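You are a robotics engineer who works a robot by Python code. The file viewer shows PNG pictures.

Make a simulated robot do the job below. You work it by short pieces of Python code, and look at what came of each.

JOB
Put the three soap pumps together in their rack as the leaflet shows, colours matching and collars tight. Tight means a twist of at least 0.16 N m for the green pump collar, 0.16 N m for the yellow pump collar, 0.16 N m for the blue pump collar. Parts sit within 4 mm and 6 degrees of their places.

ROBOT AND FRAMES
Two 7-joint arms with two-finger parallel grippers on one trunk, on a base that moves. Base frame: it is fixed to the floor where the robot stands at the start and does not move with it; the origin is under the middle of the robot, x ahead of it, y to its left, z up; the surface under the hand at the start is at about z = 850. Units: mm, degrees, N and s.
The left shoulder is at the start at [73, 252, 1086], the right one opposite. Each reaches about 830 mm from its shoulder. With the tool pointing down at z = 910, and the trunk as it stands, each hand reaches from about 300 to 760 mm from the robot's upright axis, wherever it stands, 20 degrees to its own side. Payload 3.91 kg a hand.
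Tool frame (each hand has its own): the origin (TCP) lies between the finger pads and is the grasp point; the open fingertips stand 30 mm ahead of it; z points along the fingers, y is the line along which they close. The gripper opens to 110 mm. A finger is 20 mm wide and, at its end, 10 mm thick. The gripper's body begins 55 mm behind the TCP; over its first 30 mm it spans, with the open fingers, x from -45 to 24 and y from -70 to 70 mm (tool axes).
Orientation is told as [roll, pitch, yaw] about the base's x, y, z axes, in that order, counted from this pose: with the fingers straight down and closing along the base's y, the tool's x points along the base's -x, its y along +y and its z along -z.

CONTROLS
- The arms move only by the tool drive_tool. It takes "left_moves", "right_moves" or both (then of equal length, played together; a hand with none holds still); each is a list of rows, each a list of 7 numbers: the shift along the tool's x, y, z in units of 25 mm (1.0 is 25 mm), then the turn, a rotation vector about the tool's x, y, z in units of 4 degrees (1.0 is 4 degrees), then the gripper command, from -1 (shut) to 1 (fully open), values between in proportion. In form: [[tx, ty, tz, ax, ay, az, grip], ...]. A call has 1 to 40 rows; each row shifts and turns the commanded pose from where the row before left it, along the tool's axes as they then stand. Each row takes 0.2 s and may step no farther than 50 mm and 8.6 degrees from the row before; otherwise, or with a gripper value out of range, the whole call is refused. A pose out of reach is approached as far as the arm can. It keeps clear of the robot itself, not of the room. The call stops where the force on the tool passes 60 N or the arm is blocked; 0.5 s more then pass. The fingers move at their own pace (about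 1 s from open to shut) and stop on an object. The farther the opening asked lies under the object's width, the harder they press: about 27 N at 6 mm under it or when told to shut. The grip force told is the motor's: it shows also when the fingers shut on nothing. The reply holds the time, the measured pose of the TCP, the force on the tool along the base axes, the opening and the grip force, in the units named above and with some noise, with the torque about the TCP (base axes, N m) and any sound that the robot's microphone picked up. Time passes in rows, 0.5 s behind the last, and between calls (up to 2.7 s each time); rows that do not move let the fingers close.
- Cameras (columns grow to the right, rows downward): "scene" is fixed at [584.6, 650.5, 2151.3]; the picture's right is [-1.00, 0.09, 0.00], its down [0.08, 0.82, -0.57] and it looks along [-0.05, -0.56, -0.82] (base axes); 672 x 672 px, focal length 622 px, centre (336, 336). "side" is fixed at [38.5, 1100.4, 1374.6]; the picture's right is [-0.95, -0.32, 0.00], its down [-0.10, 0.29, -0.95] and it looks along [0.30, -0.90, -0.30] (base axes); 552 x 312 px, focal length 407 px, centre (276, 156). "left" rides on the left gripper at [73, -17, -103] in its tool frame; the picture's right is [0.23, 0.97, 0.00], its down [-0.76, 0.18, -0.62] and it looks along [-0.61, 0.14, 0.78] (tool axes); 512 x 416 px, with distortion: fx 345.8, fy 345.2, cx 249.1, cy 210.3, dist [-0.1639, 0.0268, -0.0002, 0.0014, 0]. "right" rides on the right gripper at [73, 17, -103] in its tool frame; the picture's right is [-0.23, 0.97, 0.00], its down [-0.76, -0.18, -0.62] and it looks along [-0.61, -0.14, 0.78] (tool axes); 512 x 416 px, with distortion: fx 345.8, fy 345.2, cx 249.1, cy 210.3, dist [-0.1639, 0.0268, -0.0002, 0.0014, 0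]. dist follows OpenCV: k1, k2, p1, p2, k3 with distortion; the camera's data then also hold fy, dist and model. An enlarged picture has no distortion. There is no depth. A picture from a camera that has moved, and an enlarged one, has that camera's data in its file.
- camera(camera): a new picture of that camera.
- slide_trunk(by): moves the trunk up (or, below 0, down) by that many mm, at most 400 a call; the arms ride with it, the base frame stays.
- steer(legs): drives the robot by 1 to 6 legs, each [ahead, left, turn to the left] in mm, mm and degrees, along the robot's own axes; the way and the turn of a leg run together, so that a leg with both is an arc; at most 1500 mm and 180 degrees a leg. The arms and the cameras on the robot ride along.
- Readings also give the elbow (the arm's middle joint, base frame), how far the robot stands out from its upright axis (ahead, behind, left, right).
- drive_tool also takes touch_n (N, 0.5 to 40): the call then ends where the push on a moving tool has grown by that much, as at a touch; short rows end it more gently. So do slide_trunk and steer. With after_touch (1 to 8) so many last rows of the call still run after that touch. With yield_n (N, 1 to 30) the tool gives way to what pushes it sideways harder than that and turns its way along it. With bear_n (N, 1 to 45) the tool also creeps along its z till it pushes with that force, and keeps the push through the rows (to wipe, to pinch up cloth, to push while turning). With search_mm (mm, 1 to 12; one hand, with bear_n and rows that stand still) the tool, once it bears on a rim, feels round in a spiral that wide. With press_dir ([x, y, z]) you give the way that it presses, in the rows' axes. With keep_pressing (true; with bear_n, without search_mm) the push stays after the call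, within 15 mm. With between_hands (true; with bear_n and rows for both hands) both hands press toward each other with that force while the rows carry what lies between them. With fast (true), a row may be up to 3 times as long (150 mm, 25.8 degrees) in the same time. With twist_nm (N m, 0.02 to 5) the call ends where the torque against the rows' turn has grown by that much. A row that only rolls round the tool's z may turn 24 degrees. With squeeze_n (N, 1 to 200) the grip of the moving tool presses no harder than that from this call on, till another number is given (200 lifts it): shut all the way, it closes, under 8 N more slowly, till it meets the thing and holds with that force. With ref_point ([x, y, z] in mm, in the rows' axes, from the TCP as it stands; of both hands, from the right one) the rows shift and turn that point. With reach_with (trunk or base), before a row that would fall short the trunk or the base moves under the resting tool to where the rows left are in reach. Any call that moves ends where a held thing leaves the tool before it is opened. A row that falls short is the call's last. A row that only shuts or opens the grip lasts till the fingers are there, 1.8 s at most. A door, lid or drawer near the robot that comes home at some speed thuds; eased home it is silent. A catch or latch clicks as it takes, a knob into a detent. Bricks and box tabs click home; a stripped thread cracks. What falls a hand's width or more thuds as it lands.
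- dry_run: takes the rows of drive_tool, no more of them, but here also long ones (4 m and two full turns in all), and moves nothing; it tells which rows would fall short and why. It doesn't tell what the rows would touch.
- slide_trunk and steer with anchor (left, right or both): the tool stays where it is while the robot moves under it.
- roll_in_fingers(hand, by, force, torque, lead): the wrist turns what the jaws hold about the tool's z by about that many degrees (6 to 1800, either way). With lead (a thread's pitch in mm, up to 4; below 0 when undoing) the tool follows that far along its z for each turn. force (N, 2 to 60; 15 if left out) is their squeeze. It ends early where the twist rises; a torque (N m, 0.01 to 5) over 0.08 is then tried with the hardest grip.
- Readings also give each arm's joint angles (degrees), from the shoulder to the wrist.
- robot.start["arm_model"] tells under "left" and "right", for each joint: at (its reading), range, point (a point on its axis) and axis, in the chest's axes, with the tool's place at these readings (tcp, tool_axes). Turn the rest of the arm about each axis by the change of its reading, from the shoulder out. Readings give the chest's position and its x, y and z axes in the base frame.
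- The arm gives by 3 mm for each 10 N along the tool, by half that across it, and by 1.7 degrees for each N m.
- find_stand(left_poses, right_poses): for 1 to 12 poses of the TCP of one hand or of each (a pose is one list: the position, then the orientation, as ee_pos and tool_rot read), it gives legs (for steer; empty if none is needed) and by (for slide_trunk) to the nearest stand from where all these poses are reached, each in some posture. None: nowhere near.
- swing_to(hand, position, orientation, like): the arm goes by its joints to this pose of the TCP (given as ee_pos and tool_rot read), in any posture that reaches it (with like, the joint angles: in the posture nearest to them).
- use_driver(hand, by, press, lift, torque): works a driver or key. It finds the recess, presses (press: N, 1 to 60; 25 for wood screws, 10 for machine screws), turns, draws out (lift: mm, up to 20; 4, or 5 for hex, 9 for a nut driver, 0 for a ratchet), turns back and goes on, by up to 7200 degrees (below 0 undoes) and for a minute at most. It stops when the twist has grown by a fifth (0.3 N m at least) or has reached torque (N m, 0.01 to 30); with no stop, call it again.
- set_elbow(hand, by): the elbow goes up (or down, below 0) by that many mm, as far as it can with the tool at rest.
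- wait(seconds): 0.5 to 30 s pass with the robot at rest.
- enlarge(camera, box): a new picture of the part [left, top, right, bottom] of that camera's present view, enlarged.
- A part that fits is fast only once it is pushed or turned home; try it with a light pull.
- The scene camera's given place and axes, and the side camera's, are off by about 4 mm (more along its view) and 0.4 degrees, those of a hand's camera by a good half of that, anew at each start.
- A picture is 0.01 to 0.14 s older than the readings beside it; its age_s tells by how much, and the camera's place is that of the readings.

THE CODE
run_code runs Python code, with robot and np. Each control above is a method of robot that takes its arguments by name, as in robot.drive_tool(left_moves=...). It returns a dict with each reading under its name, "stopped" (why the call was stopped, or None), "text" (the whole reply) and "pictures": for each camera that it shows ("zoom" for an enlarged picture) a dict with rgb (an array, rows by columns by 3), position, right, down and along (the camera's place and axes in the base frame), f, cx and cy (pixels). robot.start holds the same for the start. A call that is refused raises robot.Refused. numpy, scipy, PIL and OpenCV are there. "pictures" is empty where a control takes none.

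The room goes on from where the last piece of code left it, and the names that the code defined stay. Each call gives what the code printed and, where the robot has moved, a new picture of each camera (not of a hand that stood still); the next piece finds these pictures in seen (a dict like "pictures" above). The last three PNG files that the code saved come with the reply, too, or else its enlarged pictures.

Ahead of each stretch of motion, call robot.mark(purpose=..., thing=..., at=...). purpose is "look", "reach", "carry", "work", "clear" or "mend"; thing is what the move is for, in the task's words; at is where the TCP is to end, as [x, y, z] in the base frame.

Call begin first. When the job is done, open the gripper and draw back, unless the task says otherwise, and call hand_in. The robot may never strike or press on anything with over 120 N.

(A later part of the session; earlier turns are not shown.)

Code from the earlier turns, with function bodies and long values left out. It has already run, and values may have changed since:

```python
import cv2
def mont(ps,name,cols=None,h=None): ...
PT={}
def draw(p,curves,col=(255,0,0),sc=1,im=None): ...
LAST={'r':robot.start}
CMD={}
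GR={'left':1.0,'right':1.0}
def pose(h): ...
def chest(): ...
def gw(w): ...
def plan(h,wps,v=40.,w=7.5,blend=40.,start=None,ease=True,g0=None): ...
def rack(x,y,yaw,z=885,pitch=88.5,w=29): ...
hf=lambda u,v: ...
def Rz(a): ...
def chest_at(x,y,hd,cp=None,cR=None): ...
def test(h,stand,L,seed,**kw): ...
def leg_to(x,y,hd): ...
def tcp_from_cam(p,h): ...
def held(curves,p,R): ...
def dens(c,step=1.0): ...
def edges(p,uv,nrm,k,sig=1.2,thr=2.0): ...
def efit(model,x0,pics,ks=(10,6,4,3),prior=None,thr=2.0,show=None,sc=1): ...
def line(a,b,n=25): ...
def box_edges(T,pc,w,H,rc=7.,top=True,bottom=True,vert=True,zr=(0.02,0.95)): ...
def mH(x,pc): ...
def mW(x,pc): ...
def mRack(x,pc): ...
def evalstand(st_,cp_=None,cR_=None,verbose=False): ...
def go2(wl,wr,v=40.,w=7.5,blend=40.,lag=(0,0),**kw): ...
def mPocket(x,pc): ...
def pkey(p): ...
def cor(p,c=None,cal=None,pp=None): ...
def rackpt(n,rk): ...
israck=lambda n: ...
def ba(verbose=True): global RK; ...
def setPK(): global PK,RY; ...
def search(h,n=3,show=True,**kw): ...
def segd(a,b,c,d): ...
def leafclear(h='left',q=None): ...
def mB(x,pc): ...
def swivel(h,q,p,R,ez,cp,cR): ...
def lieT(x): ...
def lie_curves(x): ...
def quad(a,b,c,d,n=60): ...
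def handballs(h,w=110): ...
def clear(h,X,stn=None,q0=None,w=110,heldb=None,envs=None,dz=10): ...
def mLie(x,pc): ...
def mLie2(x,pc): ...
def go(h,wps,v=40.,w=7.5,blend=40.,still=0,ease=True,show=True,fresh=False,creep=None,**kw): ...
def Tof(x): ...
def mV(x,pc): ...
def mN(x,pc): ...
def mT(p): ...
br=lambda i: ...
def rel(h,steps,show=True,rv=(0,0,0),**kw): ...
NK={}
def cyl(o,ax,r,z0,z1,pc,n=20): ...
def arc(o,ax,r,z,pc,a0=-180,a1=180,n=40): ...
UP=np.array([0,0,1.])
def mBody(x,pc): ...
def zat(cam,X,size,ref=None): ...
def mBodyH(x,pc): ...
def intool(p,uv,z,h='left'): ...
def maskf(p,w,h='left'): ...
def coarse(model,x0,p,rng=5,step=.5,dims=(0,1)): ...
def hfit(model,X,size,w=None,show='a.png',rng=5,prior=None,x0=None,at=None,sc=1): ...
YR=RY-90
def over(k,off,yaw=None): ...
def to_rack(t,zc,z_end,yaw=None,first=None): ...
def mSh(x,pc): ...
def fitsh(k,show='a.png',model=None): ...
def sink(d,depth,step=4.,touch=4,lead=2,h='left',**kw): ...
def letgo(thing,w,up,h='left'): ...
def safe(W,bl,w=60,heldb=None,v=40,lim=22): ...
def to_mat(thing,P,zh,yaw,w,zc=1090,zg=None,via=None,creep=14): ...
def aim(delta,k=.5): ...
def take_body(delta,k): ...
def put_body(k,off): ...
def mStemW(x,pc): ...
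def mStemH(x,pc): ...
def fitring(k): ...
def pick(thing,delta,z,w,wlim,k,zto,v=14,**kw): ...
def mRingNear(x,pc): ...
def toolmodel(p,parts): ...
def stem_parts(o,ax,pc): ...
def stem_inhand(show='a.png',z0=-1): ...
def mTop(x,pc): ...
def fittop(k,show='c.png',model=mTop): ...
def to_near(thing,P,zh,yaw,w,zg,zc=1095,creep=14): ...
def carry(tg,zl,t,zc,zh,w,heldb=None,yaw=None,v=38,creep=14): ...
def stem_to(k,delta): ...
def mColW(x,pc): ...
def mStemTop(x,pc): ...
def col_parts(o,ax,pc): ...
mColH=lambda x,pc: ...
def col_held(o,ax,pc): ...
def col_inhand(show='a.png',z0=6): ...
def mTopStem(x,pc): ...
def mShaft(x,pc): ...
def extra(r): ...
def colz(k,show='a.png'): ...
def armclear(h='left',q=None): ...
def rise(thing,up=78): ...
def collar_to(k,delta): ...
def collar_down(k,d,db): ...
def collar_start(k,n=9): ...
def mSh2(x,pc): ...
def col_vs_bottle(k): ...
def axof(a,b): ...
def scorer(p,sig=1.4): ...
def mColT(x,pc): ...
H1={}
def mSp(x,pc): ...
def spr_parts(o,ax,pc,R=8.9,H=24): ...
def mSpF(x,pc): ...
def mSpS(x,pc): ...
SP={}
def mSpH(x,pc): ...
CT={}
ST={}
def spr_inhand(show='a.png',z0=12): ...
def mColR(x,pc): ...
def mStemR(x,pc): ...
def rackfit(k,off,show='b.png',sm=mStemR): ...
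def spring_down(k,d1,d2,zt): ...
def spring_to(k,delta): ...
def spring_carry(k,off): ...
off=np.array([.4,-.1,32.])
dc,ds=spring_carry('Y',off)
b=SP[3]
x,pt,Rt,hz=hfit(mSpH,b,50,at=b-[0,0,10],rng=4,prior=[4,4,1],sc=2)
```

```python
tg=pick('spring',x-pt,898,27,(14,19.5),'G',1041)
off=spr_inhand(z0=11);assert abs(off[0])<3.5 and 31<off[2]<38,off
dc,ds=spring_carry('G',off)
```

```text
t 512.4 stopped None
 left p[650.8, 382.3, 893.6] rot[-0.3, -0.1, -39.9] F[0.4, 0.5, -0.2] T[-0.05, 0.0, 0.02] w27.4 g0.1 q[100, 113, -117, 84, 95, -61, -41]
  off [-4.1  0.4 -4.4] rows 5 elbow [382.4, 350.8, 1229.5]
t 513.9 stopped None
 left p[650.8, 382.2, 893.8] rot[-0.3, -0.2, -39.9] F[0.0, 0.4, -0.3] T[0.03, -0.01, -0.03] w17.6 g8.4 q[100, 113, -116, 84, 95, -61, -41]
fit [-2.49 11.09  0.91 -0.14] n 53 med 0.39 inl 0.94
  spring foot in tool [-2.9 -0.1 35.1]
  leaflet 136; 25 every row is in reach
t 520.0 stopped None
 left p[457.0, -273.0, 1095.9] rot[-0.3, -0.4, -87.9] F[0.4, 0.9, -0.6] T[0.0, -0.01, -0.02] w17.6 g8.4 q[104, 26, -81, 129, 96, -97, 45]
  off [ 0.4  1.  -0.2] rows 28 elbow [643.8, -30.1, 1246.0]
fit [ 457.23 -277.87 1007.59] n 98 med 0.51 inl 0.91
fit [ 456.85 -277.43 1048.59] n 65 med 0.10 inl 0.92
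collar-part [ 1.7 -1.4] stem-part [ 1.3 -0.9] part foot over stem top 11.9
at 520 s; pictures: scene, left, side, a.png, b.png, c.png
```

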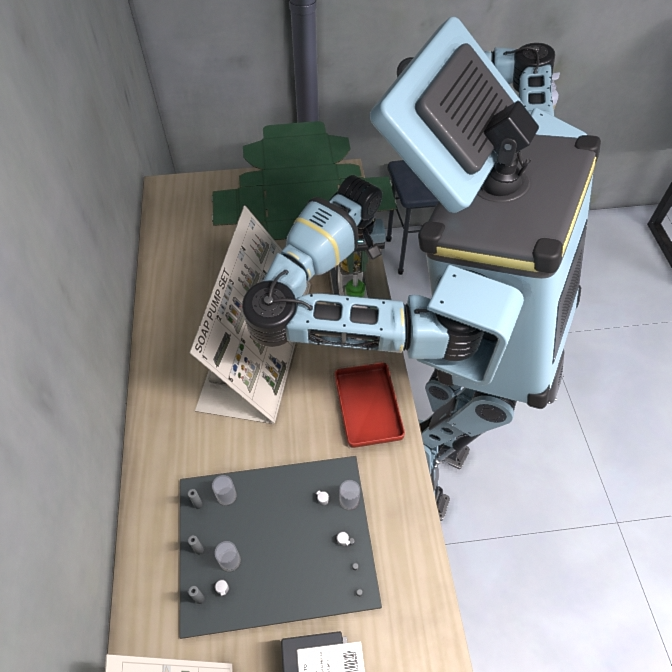

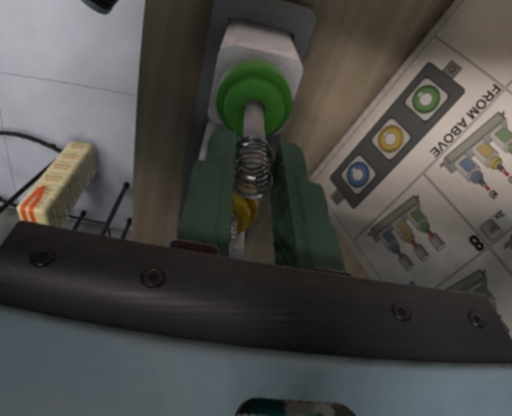

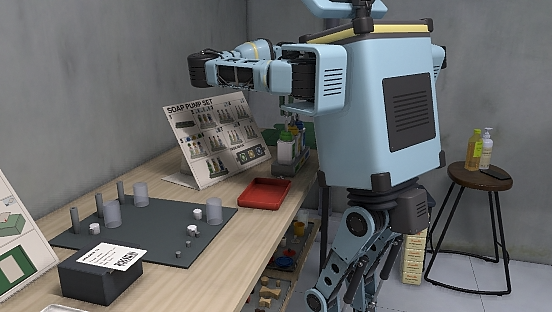

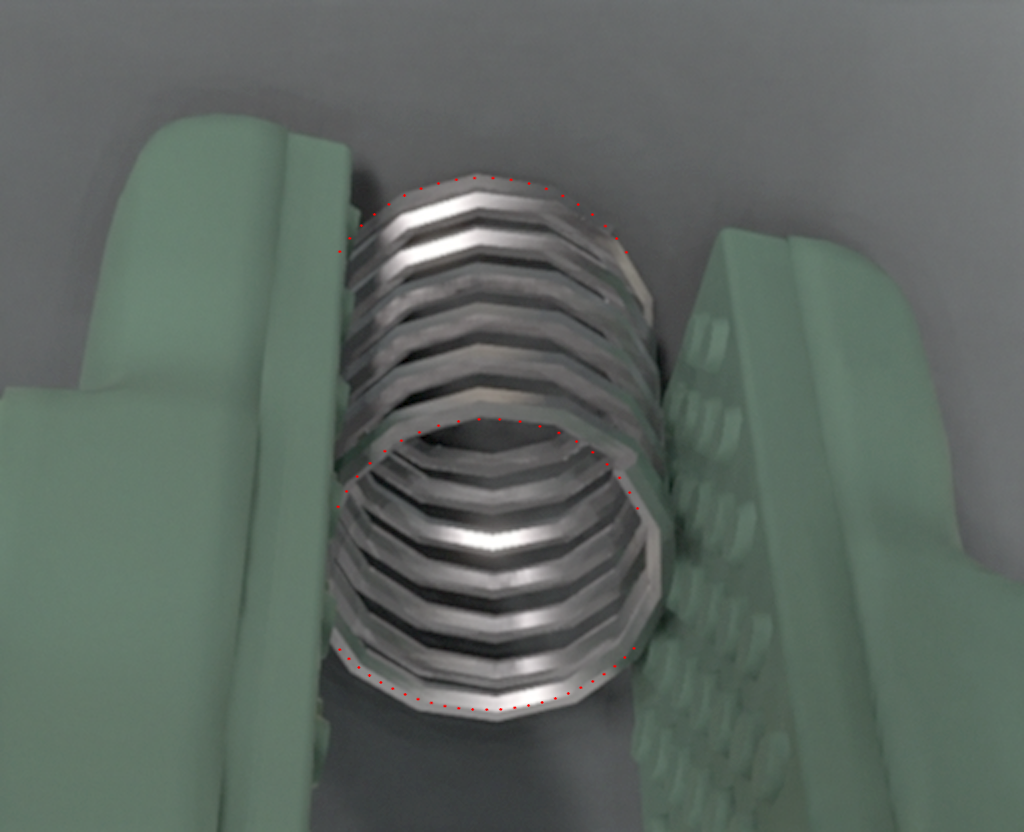

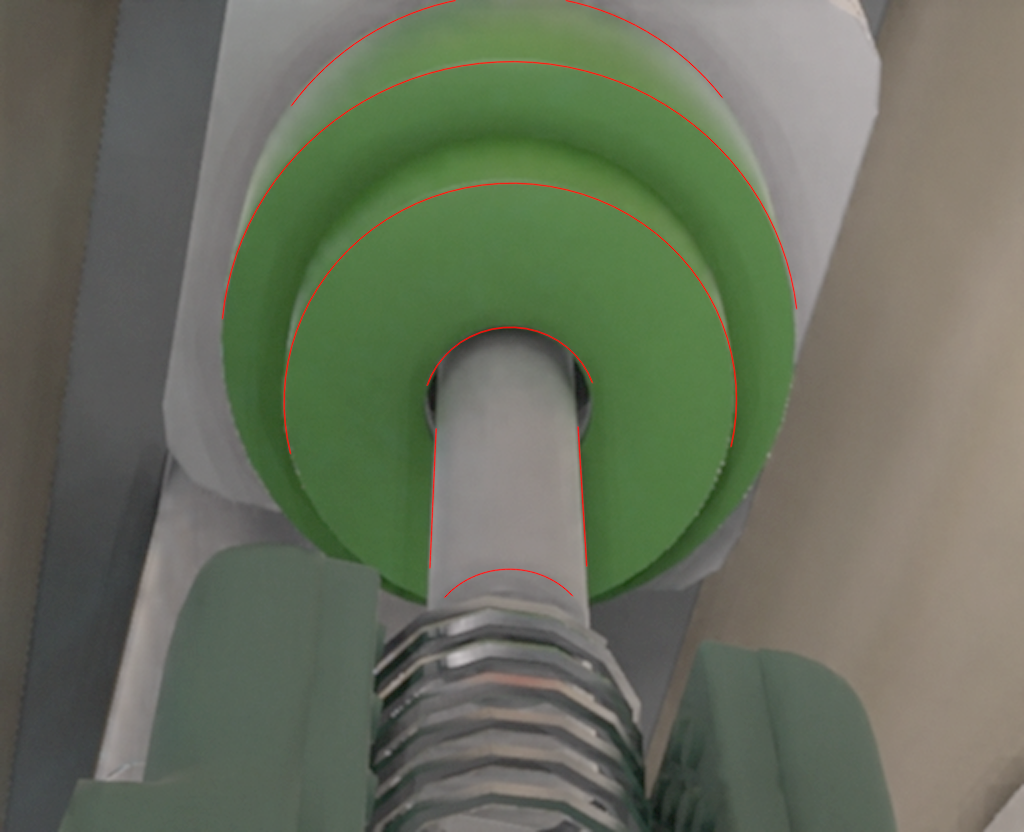

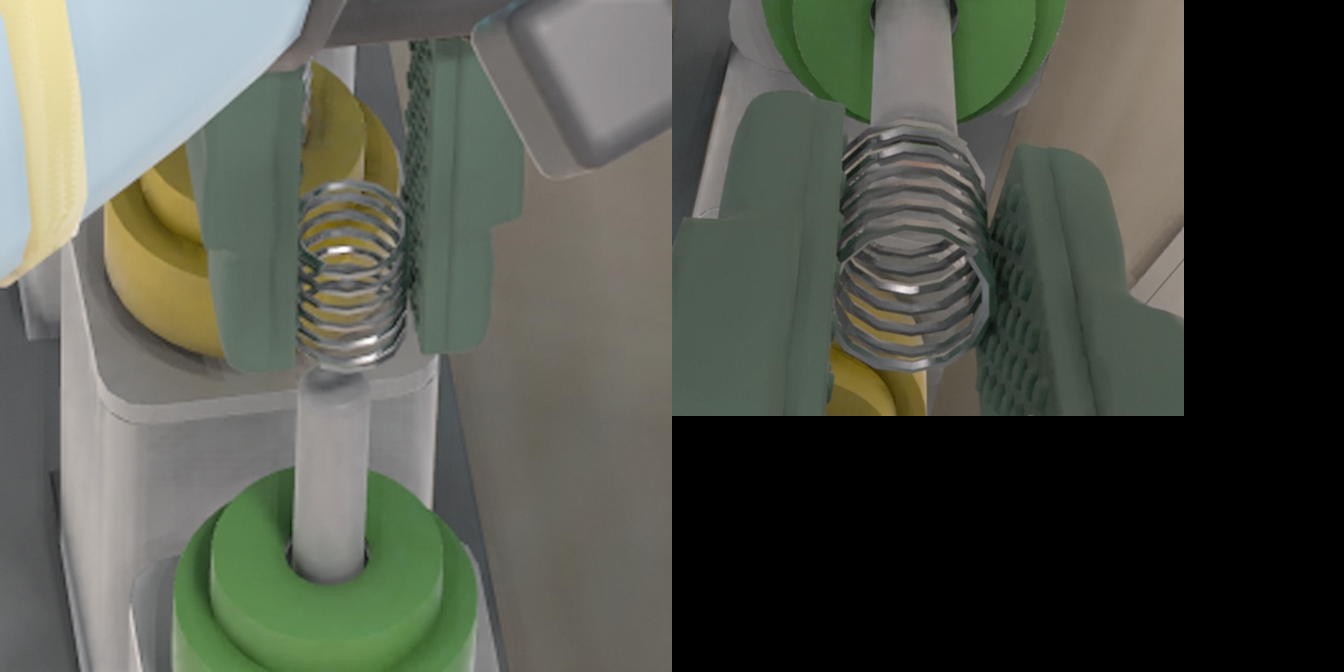

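```python
z=spring_down('G',ds+[.2,-.1],dc,1042)
```

```text
t 523.5 stopped stopped in row 14 (left hand): the force on the tool changed by as much as was asked; the commanded pose now lies on the row's line, as far along as the tool got
 left p[457.3, -273.7, 1039.4] rot[-0.3, -0.5, -87.9] F[0.1, -0.4, -0.2] T[-0.03, 0.01, 0.01] w17.6 g8.1 q[98, 27, -86, 129, 87, -94, 45]
z 1039.4 expected 1042
at 523 s; pictures: scene, left, side, a.png
```

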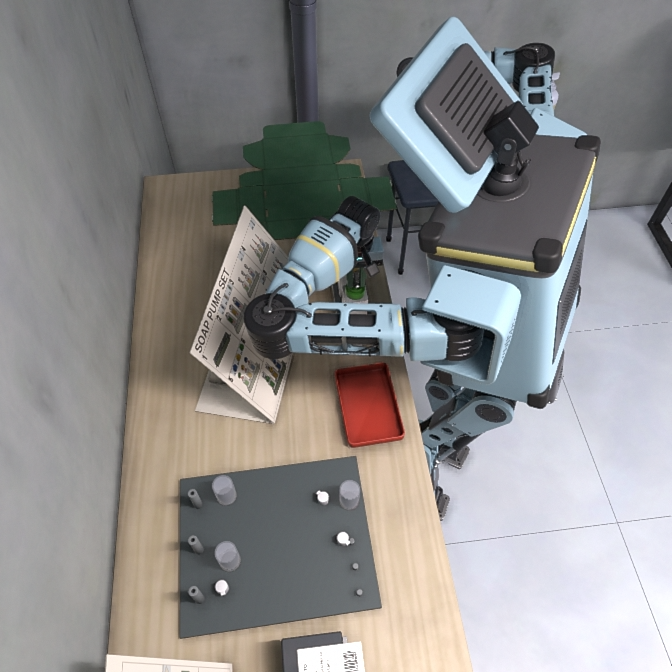

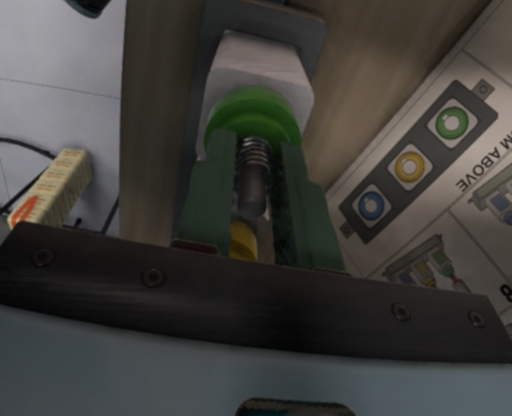

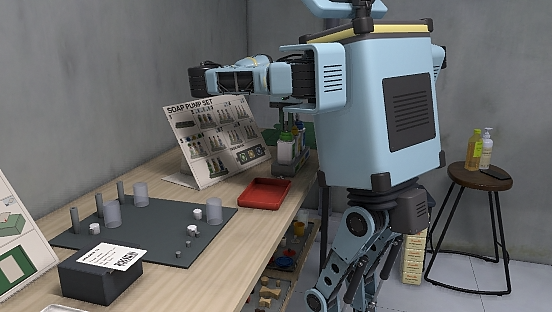

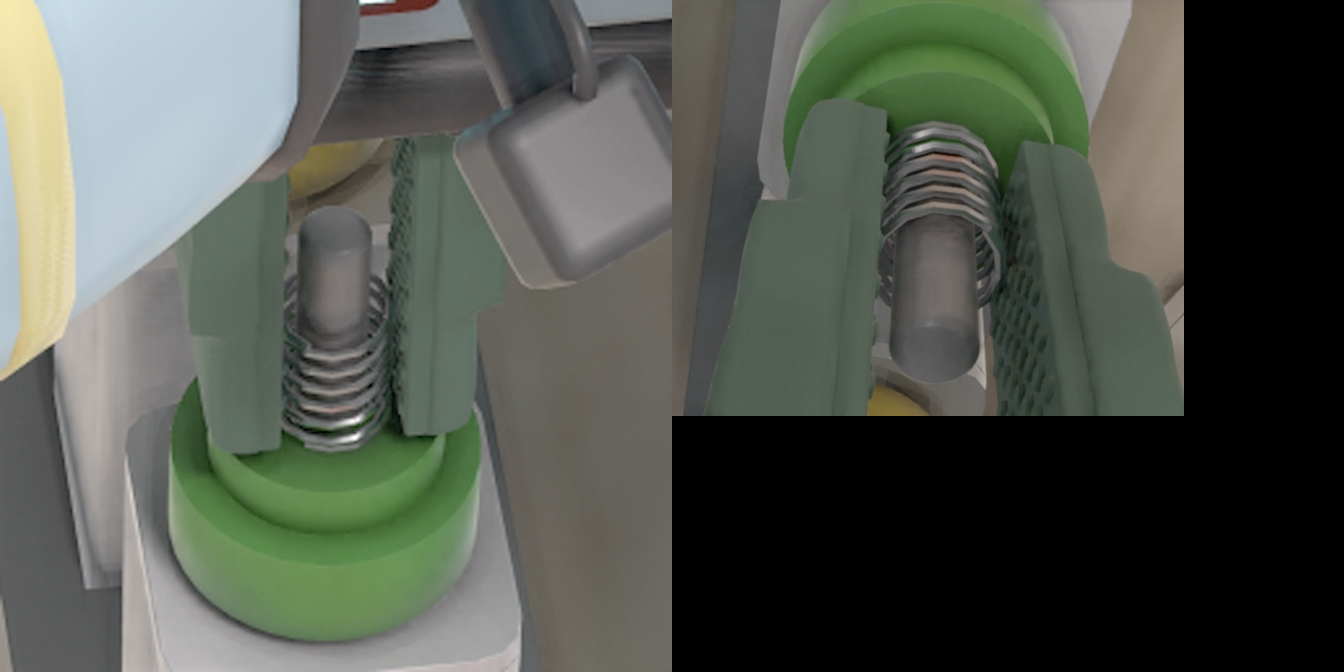

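```python
def mHd0(x,pc):
    o=np.array(x[:3]);R=x[3];return [arc(o,UP,R-.15,-.5,pc,95,265,50)]+cyl(o,UP,R,-2,-(x[2]-858)+2,pc,15)+[arc(o,UP,R,-(x[2]-858)+.3,pc,-70,70,30)]
HD={};ims=[]
for i in (1,2,3):
    p=H1['hd%d'%i];x=coarse(mHd0,[*PT['head%d'%i],10.8],p,3);x=efit(mHd0,x,[p],ks=(8,5,3),thr=.6,prior=[2,2,1,1]);HD[i]=x
    ims.append(br(draw(p,mHd0(x,cor(p)),sc=1.45)))
mont(ims,'a.png',2)
HS={i:(zat('scene',PT['head%d'%i]-[0,0,6],90),zat('side',PT['head%d'%i]-[0,0,6],90)) for i in (1,2,3)}
mont([br(cv2.resize(HS[i][0]['rgb'],(490,490))) for i in (1,2,3)]+[br(cv2.resize(HS[i][1]['rgb'],(490,277))) for i in (1,2,3)],'b.png',3)
```

```text
fit [574.7  184.56 878.    11.68] n 75 med 0.14 inl 0.95
fit [541.01 273.17 874.4   11.98] n 75 med 0.10 inl 0.99
fit [785.45 346.31 879.61  11.54] n 86 med 0.18 inl 0.99
at 523 s; pictures: a.png, b.png
```

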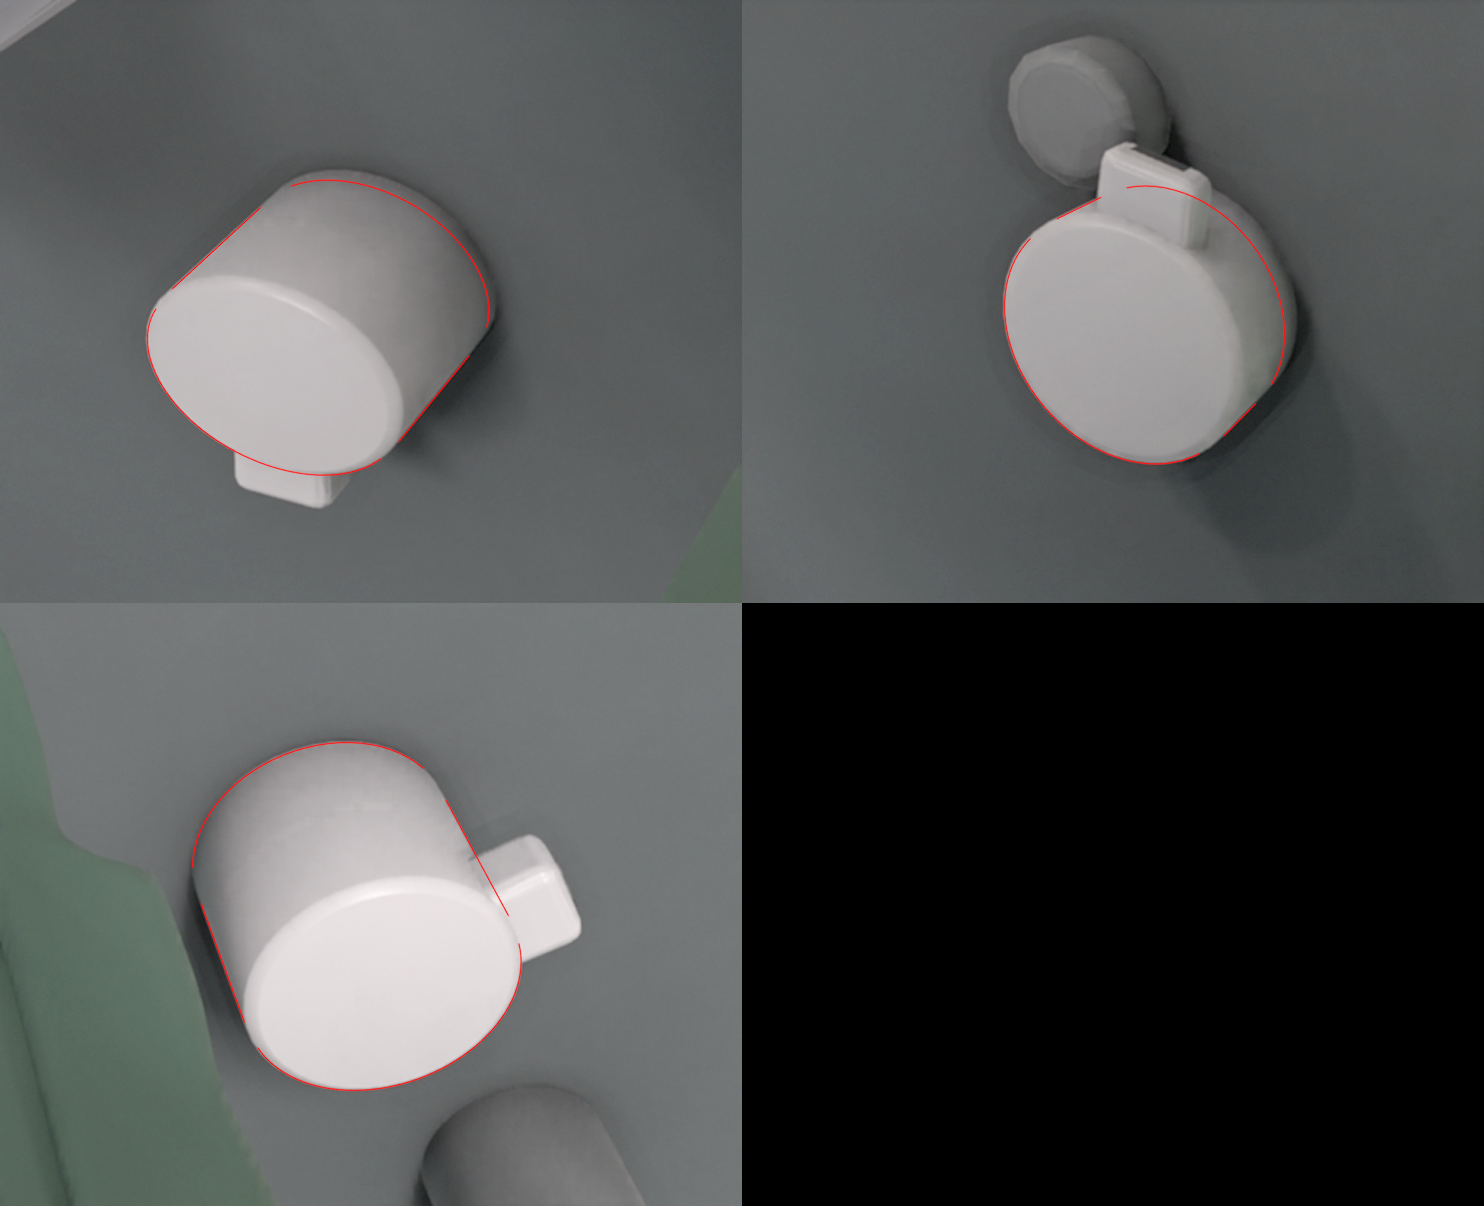

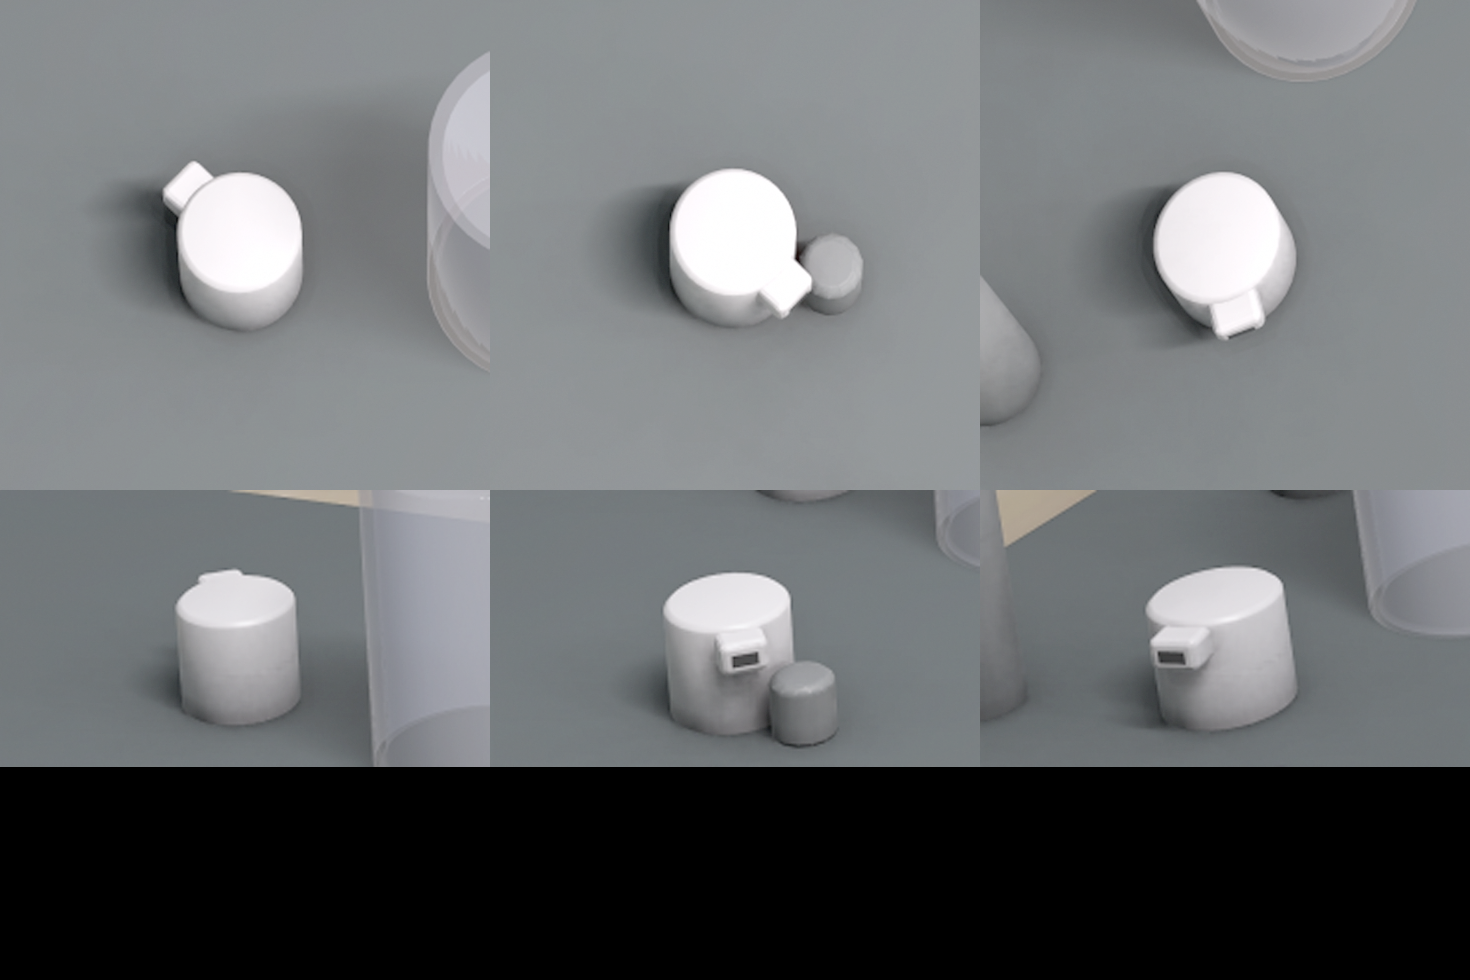

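```python
HR,HH=11.5,21.3
def nozzle(o,ax,e1,pc,L=17.2,W=4.6,zt=-2.,zb=-8.,full=False):
    e2=np.cross(ax,e1);P=lambda a,b,c:o+e1*a+e2*b+ax*c
    return [line(P(12,W,zt),P(L-1,W,zt),12),line(P(12,-W,zt),P(L-1,-W,zt),12),line(P(L,-W+1,zt),P(L,W-1,zt),16)]+([line(P(L,W,zt),P(L,W,zb),6),line(P(L,-W,zt),P(L,-W,zb),6),line(P(L,-W,zb),P(L,W,zb),6)] if full else [])
def E1(a): return np.array([np.cos(np.radians(a)),np.sin(np.radians(a)),0])
def mHdS(x,pc):
    o=np.array([x[0],x[1],858+HH]);return [arc(o,UP,HR-.15,-.5,pc,95,265,50)]+[arc(o,UP,HR,-HH+.3,pc,-70,70,30)]
ims=[];HA={}
for i,a0 in ((1,-48),(2,135),(3,108)):
    p=HS[i][0];x=coarse(mHdS,PT['head%d'%i][:2],p,3);x=efit(mHdS,x,[p],ks=(5,3),thr=.6);o=np.array([*x,858+HH])
    sc,pc=scorer(p);A=np.arange(a0-25,a0+25,.5);s=[sc(nozzle(o,UP,E1(a),pc)) for a in A];a=A[np.argmax(s)]
    y=efit(lambda y,pc:nozzle(o,UP,E1(y[0]),pc,y[1],y[2]),[a,17.2,4.6],[p],ks=(5,3),thr=.6);HA[i]=np.array([*o,y[0]])
    for q in HS[i]:
        im=draw(q,mHdS(x,cor(q))+nozzle(o,UP,E1(y[0]),pc,y[1],y[2],full=q is HS[i][1]),sc=1.5);H,W=im.shape[:2];ims.append(br(im[max(0,H//2-240):H//2+240,W//2-245:W//2+245]))
mont(ims[0::2]+ims[1::2],'a.png',3);print(HA)
```

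```text
fit [573.18 186.33] n 48 med 0.23 inl 0.98
fit [-48.93  55.91   4.52] n 1 med 0.00 inl 1.00
fit [539.8  275.16] n 46 med 0.25 inl 0.98
fit [130.57  16.81   4.34] n 21 med 0.06 inl 0.95
fit [784.16 346.79] n 60 med 0.28 inl 1.00
fit [105.08  16.86   4.6 ] n 18 med 0.19 inl 1.00
{1: array([573.2, 186.3, 879.3, -48.9]), 2: array([539.8, 275.2, 879.3, 130.6]), 3: array([784.2, 346.8, 879.3, 105.1])}
at 523 s; pictures: a.png
```

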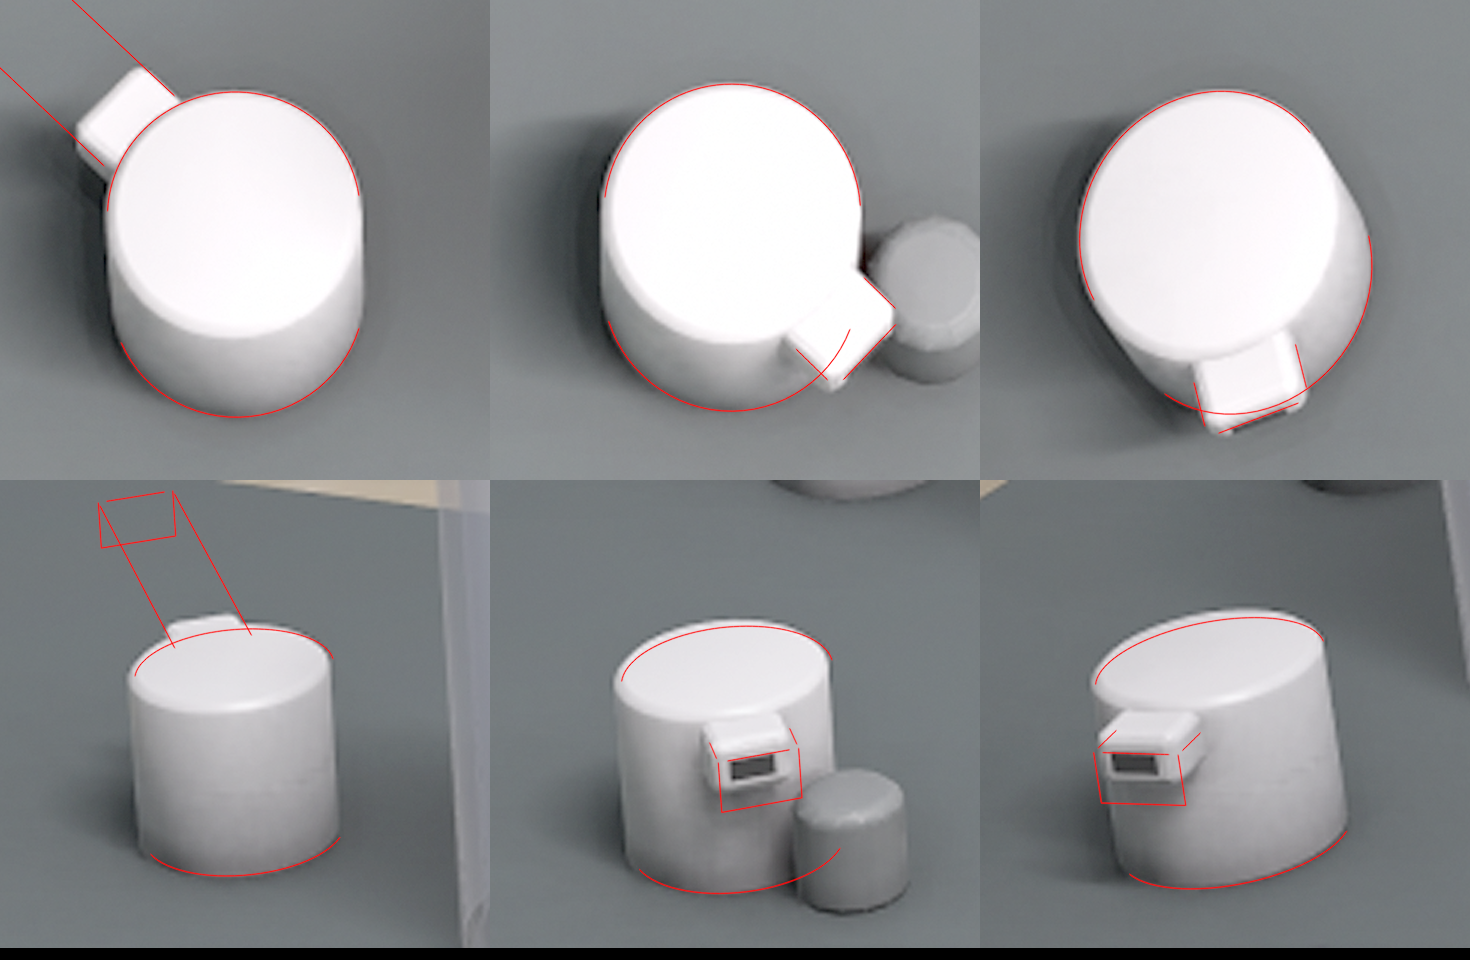

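```python
HH=22.
def mPeg(x,pc):
    o=np.array(x[:3]);return [arc(o,UP,x[3]-.3,-.6,pc,95,265,50)]+[arc(o,UP,x[3],858.3-x[2],pc,-60,60,30)]+cyl(o,UP,x[3],-2,860-x[2],pc,10)
x=efit(mPeg,[521.5,280,870,5.7],list(HS[2]),ks=(10,6,4,3),thr=.5,prior=[2,2,1,.5],show='a.png');PEG=x
d=x[:2]-HA[2][:2];print(d,np.linalg.norm(d),np.degrees(np.arctan2(d[1],d[0])))
for yaw in(-52,-45,-40,-35,-30):
    ex=E1(yaw+180)[:2];ey=E1(yaw+270)[:2];u,v=d@ex,d@ey;print(yaw,'peg in finger frame',round(u,1),round(v,1),'clear %.1f'%(np.hypot(max(u-10.5,0),max(11.3-v,0))-x[3]))
p0,R0=pose('left')
for k,yaw in(('B',19),('Y',2),('Y',-15),('G',2),('G',-178.3),('B',-178.3)):
    W=[([*p0[:2],1110],[0,0,YR],None),([*NK[k][:2],1130],[0,0,yaw],None),([*NK[k][:2],1050],[0,0,yaw],None)]
    rows,_=plan('left',W,start=(p0,np.array([0,0,YR])));print(k,yaw,robot.dry_run(left_moves=rows)['text'][:300])
print(robot.start['arm_model']['left'][6] if isinstance(robot.start['arm_model']['left'],list) else {k:(v if k!='joints' else v[6]) for k,v in robot.start['arm_model']['left'].items()})
```

```text
fit [522.34 280.39 870.51   5.74] n 100 med 0.44 inl 0.91
[-17.5   5.2] 18.228704180830103 163.34601152640954
-52 peg in finger frame 14.9 10.5 clear -1.3
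-45 peg in finger frame 16.0 8.7 clear 0.4
-40 peg in finger frame 16.7 7.2 clear 1.7
-35 peg in finger frame 17.3 5.7 clear 3.0
-30 peg in finger frame 17.7 4.2 clear 4.4
B 19 every row is in reach
Y 2 every row is in reach
Y -15 every row is in reach
G 2 every row is in reach
G -178.3 every row is in reach
B -178.3 every row is in reach
{'at': [0.94, 135.53, 52.52, 84.39, 128.05, -103.85, 30.71], 'range': [[-66.0, 170.0], [-23.0, 147.0], [-147.0, 147.0], [2.0, 144.0], [-164.0, 164.0], [-115.0, 115.0], [-172.0, 172.0]], 'point': [[20.0, 182.0, 0.0], [20.0, 252.0, 0.0], [18.8, 321.9, 71.2], [34.1, 468.2, 254.4], [90.5, 442.1, 336.3], [214.8, 338.7, 468.5], [243.0, 338.7, 421.2]], 'axis': [[0.0, -1.0, 0.0], [0.9999, 0.0, 0.0164], [0.0117, -0.7006, -0.7135], [0.8005, 0.4342, -0.4132], [-0.5952, 0.4951, -0.6329], [-0.4381, -0.8602, -0.2609], [-0.5116, 0.0, 0.8592]], 'slides': [False, False, False, False, False, False, False], 'tcp': [312.0, 338.7, 305.2], 'tool_axes': [[-0.8592, -0.0009, -0.5116], [-0.0008, 1.0, -0.0004], [0.5116, 0.0, -0.8592]], 'ax': array([[ 0. , -1. ,  0. ],
       [ 1. ,  0. ,  0. ],
       [ 0. , -0.7, -0.7],
       [ 0.8,  0.4, -0.4],
       [-0.6,  0.5, -0.6],
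       [-0.4, -0.9, -0.3],
       [-0.5,  0. ,  0.9]]), 'pt': array([[ 20. , 182. ,   0. ],
       [ 20. , 252. ,   0. ],
       [ 18.8, 321.9,  71.2],
       [ 34.1, 468.2, 254.4],
       [ 90.5, 442.1, 336.3],
       [214.8, 338.7, 468.5],
       [243. , 338.7, 421.2]])}
at 523 s; pictures: scene, side, a.png
```

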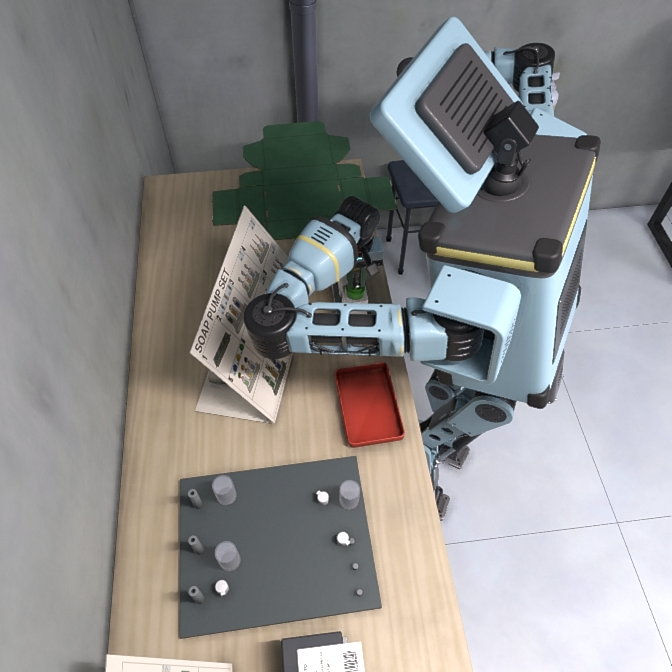

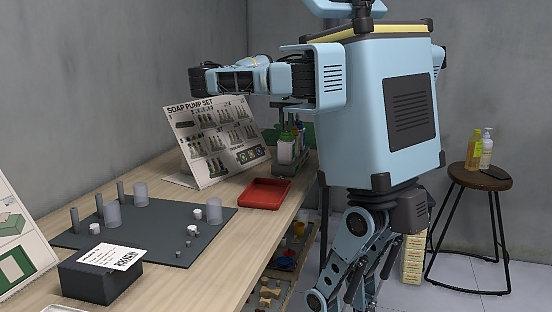

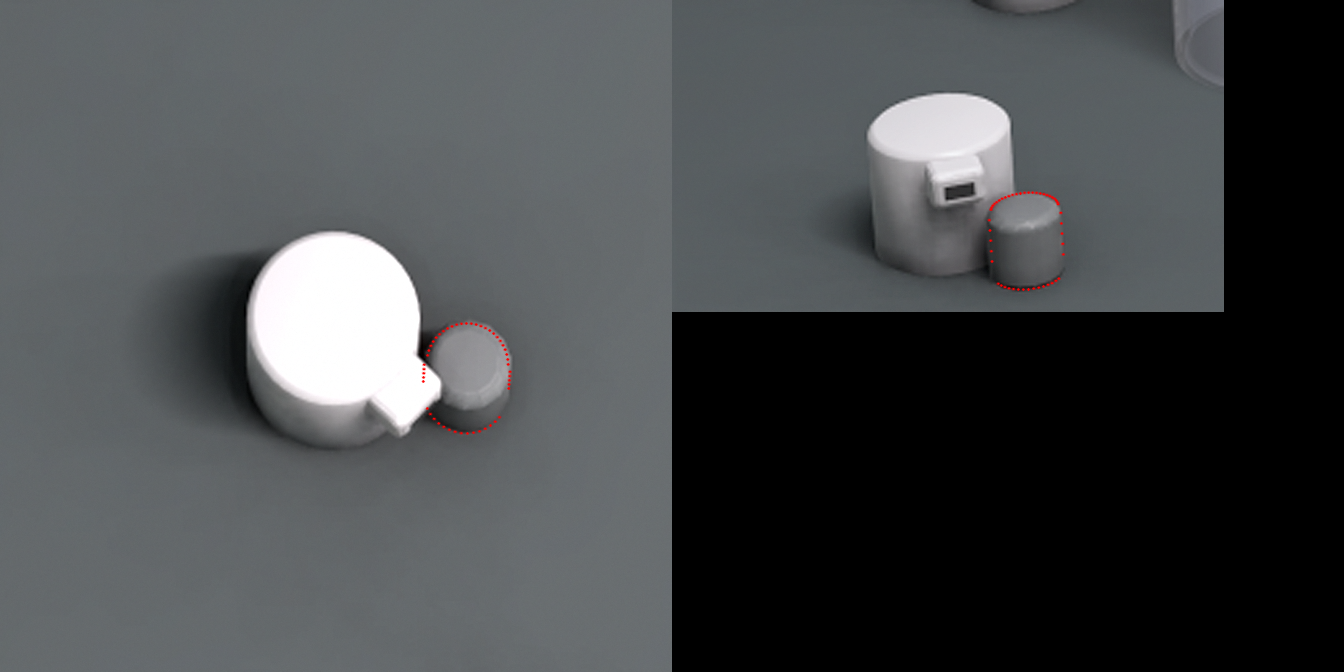

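```python
letgo('spring',32,58)
b=HA[2][:3].copy();b[2]=880
r=to_near('pump head',b,929,-35,38,893)
hz=zat('left',b-[0,0,8],60);mont([br(cv2.resize(hz['rgb'],None,fx=2,fy=2,interpolation=cv2.INTER_CUBIC))],'a.png')
mont([br(zat('side',[460,-350,1015],190)['rgb']),br(zat('scene',[460,-365,1010],230)['rgb'])],'b.png')
```

```text
let go [456.7, -273.9, 1098.0] None 32.5
  leaflet 114; 19 left hand would fall short: row 3, 4, 5, 6, 7, 8, 9, 10, 11, 12, 13, 14, 15, 16, 17, 18 (row 3: joint 4 at its end (1 is at the shoulder); short by 15.0 mm and 1.0 degrees; the last pose is in reach with the trunk moved by -150.0 mm; with reach_with the robot looks for a place from which the rows are in reach)
Traceback (most recent call last):
  File "code126", line 3, in <module>
    r=to_near('pump head',b,929,-35,38,893)
  File "code80", line 6, in to_near
    safe(W,bl,w);return go('left',W,blend=bl,creep=np.array([0,0,-creep]))
    ~~~~^^^^^^^^
  File "code71", line 12, in safe
    assert m>lim and t.startswith('every row is in reach')
           ^^^^^^^^^^^^^^^^^^^^^^^^^^^^^^^^^^^^^^^^^^^^^^^
AssertionError
at 525 s; pictures: scene, left, side
```

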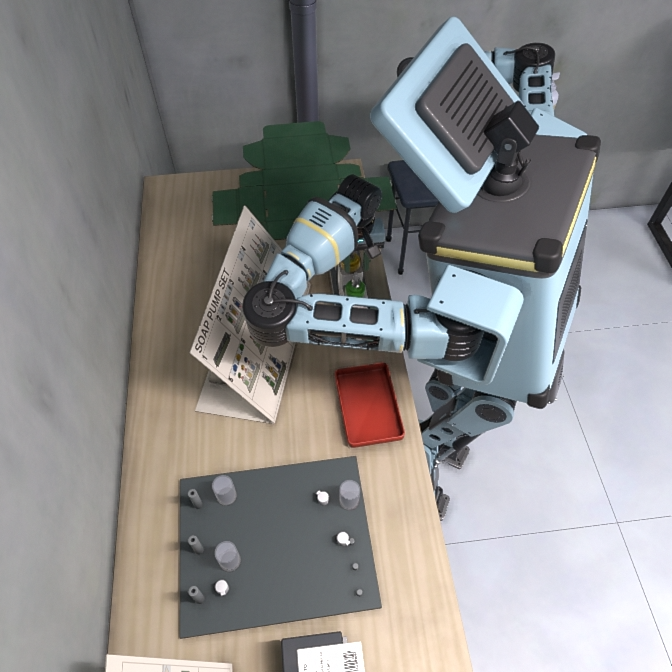

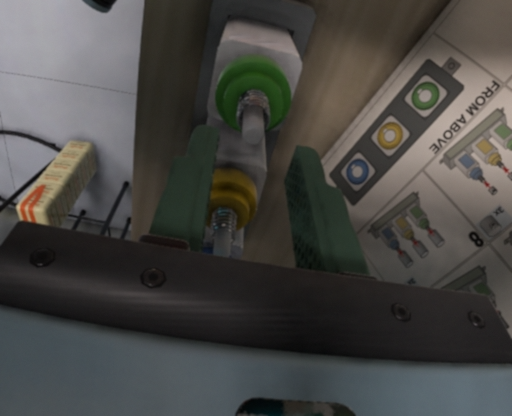

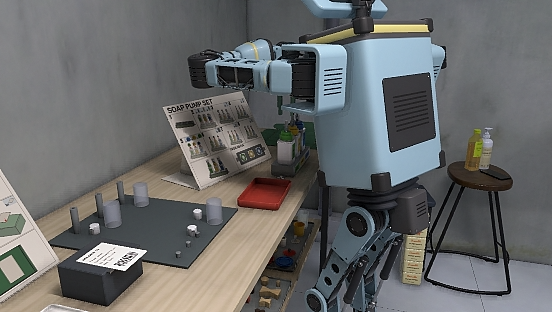

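```python
print(LAST['r']['text']);print(CMD['left'],GR)
def tryW(W,bl,v=40):
    rows,X=plan('left',W,v=v,blend=bl);print(len(rows),robot.dry_run(left_moves=rows)['text'][:250]);return X
y0=CMD['left'][1][2];f=lambda s:[0,0,y0+(-35-y0)*s];g=gw(38)
X=tryW([([585,-170,1098],f(.3),g),([635,50,1078],f(.6),g),([b[0],b[1],988],f(1),g),([b[0],b[1],943],f(1),g)],[100,100,22]);print(X[:,[0,1,2,5]])
X=tryW([([600,-200,1098],f(.3),g),([645,50,1078],f(.6),g),([b[0],b[1],988],f(1),g),([b[0],b[1],943],f(1),g)],[100,100,22])
```

```text
time: 524.9
left_ee_pos: [456.7, -273.9, 1098.0]
left_tool_rot: [-0.2, -0.5, -87.9]
left_contact_force: [0.5, -0.9, 0.6]
left_torque: [-0.01, -0.02, 0.05]
left_width: 32.5
left_grasp_force: 0.0
left_joint angles: [103.0, 26.2, -79.9, 128.4, 96.1, -97.4, 45.1]
left_elbow: [643.1, -35.0, 1240.4]
right_ee_pos: [231.3, -718.6, 1043.3]
right_tool_rot: [-0.2, 34.3, -75.2]
right_contact_force: [0.1, 1.1, 0.2]
right_torque: [0.03, -0.02, -0.01]
right_width: 82.7
right_grasp_force: 0.0
right_joint angles: [116.4, 80.3, -111.6, 99.9, -58.7, 97.2, -116.6]
right_elbow: [-33.4, -731.0, 1245.2]
left joints allow a turn about the tool's z of: [210.0, -130.0]
trunk travel left (down, up): [-490.0, 24.0]
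robot x, y, heading: [165.2, -182.3, -30.8]
stands out: [460.0, 280.0, 436.0, 639.0]
chest position: [169.1, -185.1, 1242.2]
chest axes: [[0.8397, -0.4943, -0.225], [0.5073, 0.8618, 0.0001], [0.1939, -0.1143, 0.9744]]
(array([ 456.7, -273.9, 1098. ]), array([ -0.2,  -0.5, -87.9])) {'left': -0.4181818181818182, 'right': 0.49090909090909096}
19 left hand would fall short: row 3, 4, 5, 6, 7, 8, 9, 10, 11, 12, 13, 14, 15, 16, 17, 18 (row 3: joint 4 at its end (1 is at the shoulder); short by 15.0 mm and 1.0 degrees; the last pose is in reach with the trunk moved by -150.0 mm; with reach_with 
[[ 471.7 -261.8 1098.   -86. ]
 [ 501.6 -237.5 1098.   -82.3]
 [ 531.3 -213.  1097.9  -78.6]
 [ 557.2 -184.5 1097.1  -75. ]
 [ 578.  -152.2 1095.4  -71.6]
 [ 593.9 -117.3 1092.9  -68.5]
 [ 605.1  -80.6 1089.9  -65.6]
 [ 613.7  -43.2 1086.4  -62.9]
 [ 619.7   -5.4 1081.7  -60.1]
 [ 621.1   32.4 1074.9  -57.1]
 [ 617.6   69.6 1065.8  -54. ]
 [ 609.5  105.6 1054.8  -50.9]
 [ 597.   139.8 1042.1  -47.7]
 [ 583.   173.1 1028.8  -44.6]
 [ 568.9  206.4 1015.5  -41.5]
 [ 554.8  239.7 1002.2  -38.3]
 [ 541.8  270.4  984.4  -35.4]
 [ 539.8  275.2  956.5  -35. ]
 [ 539.8  275.2  943.   -35. ]]
20 left hand would fall short: row 3, 4, 5, 6, 7, 8, 9, 10, 11, 12, 13, 14, 15, 16, 17, 18, 19 (row 3: joint 4 at its end (1 is at the shoulder); short by 15.0 mm and 1.0 degrees; the last pose is in reach with the trunk moved by -150.0 mm; with reach_w
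at 525 s; pictures: scene, side
```

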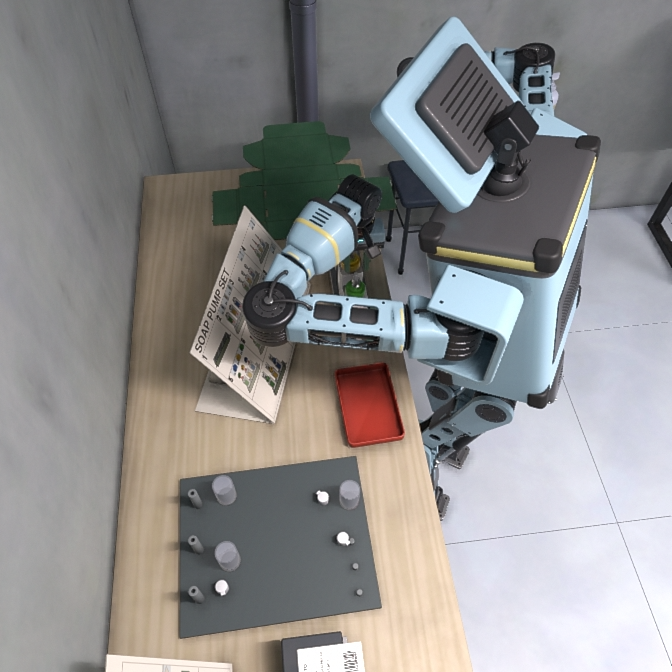

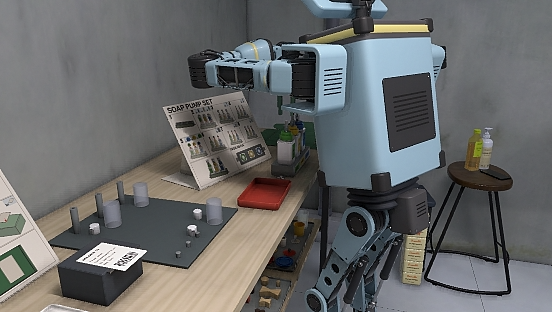

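```python
e0=CMD['left'][1];p0=CMD['left'][0]
for nm,W,bl in [('x only',[(p0+[120,0,0],e0,None)],40),('diag',[([585,-170,1098],e0,None)],40),('diag+yaw',[([585,-170,1098],f(.3),None)],40),('diag low',[([585,-170,1080],f(.3),None)],40),
   ('y const',[([620,-240,1098],f(.2),g),([660,50,1078],f(.6),g),([b[0],b[1],988],f(1),g),([b[0],b[1],943],f(1),g)],[100,100,22]),
   ('to_mat',[([570,-170,1098],f(.35),g),([655,40,1095],f(.65),g),([b[0],b[1],1013],f(1),g),([b[0],b[1],943],f(1),g)],[100,100,30])]:
    print(nm,end=': ');tryW(W,bl)
print(robot.dry_run(left_moves=plan('left',[([585,-170,1098],f(.3),None)])[0])['text'])
```

```text
x only: 5 left hand would fall short: row 4, 5 (row 4: joint 4 at its end (1 is at the shoulder); short by 14.0 mm and 0.0 degrees; the last pose is in reach with the trunk moved by -350.0 mm; with reach_with the robot looks for a place from which the rows are
diag: 6 left hand would fall short: row 3, 4, 5, 6 (row 3: joint 4 at its end (1 is at the shoulder); short by 10.0 mm and 0.0 degrees; the last pose is in reach with the trunk moved by -350.0 mm; with reach_with the robot looks for a place from which the ro
diag+yaw: 6 left hand would fall short: row 3, 4, 5, 6 (row 3: joint 4 at its end (1 is at the shoulder); short by 9.0 mm and 1.0 degrees; the last pose is in reach with the trunk moved by -350.0 mm; with reach_with the robot looks for a place from which the row
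diag low: 6 left hand would fall short: row 3, 4, 5, 6 (row 3: joint 4 at its end (1 is at the shoulder); short by 10.0 mm and 1.0 degrees; the last pose is in reach with the trunk moved by -350.0 mm; with reach_with the robot looks for a place from which the ro
y const: 21 left hand would fall short: row 3, 4, 5, 6, 7, 8, 9, 10, 11, 12, 13, 14, 15, 16, 17, 18, 19, 20 (row 3: joint 4 at its end (1 is at the shoulder); short by 11.0 mm and 1.0 degrees; the last pose is in reach with the trunk moved by -150.0 mm; with rea
to_mat: 20 left hand would fall short: row 3, 4, 5, 6, 7, 8, 9, 10, 11, 12, 13, 14, 15, 16, 17, 18, 19 (row 3: joint 4 at its end (1 is at the shoulder); short by 11.0 mm and 1.0 degrees; the last pose is in reach with the trunk moved by -150.0 mm; with reach_w
left hand would fall short: row 3, 4, 5, 6 (row 3: joint 4 at its end (1 is at the shoulder); short by 9.0 mm and 1.0 degrees; the last pose is in reach with the trunk moved by -350.0 mm; with reach_with the robot looks for a place from which the rows are in reach)
at 525 s; pictures: scene, side
```

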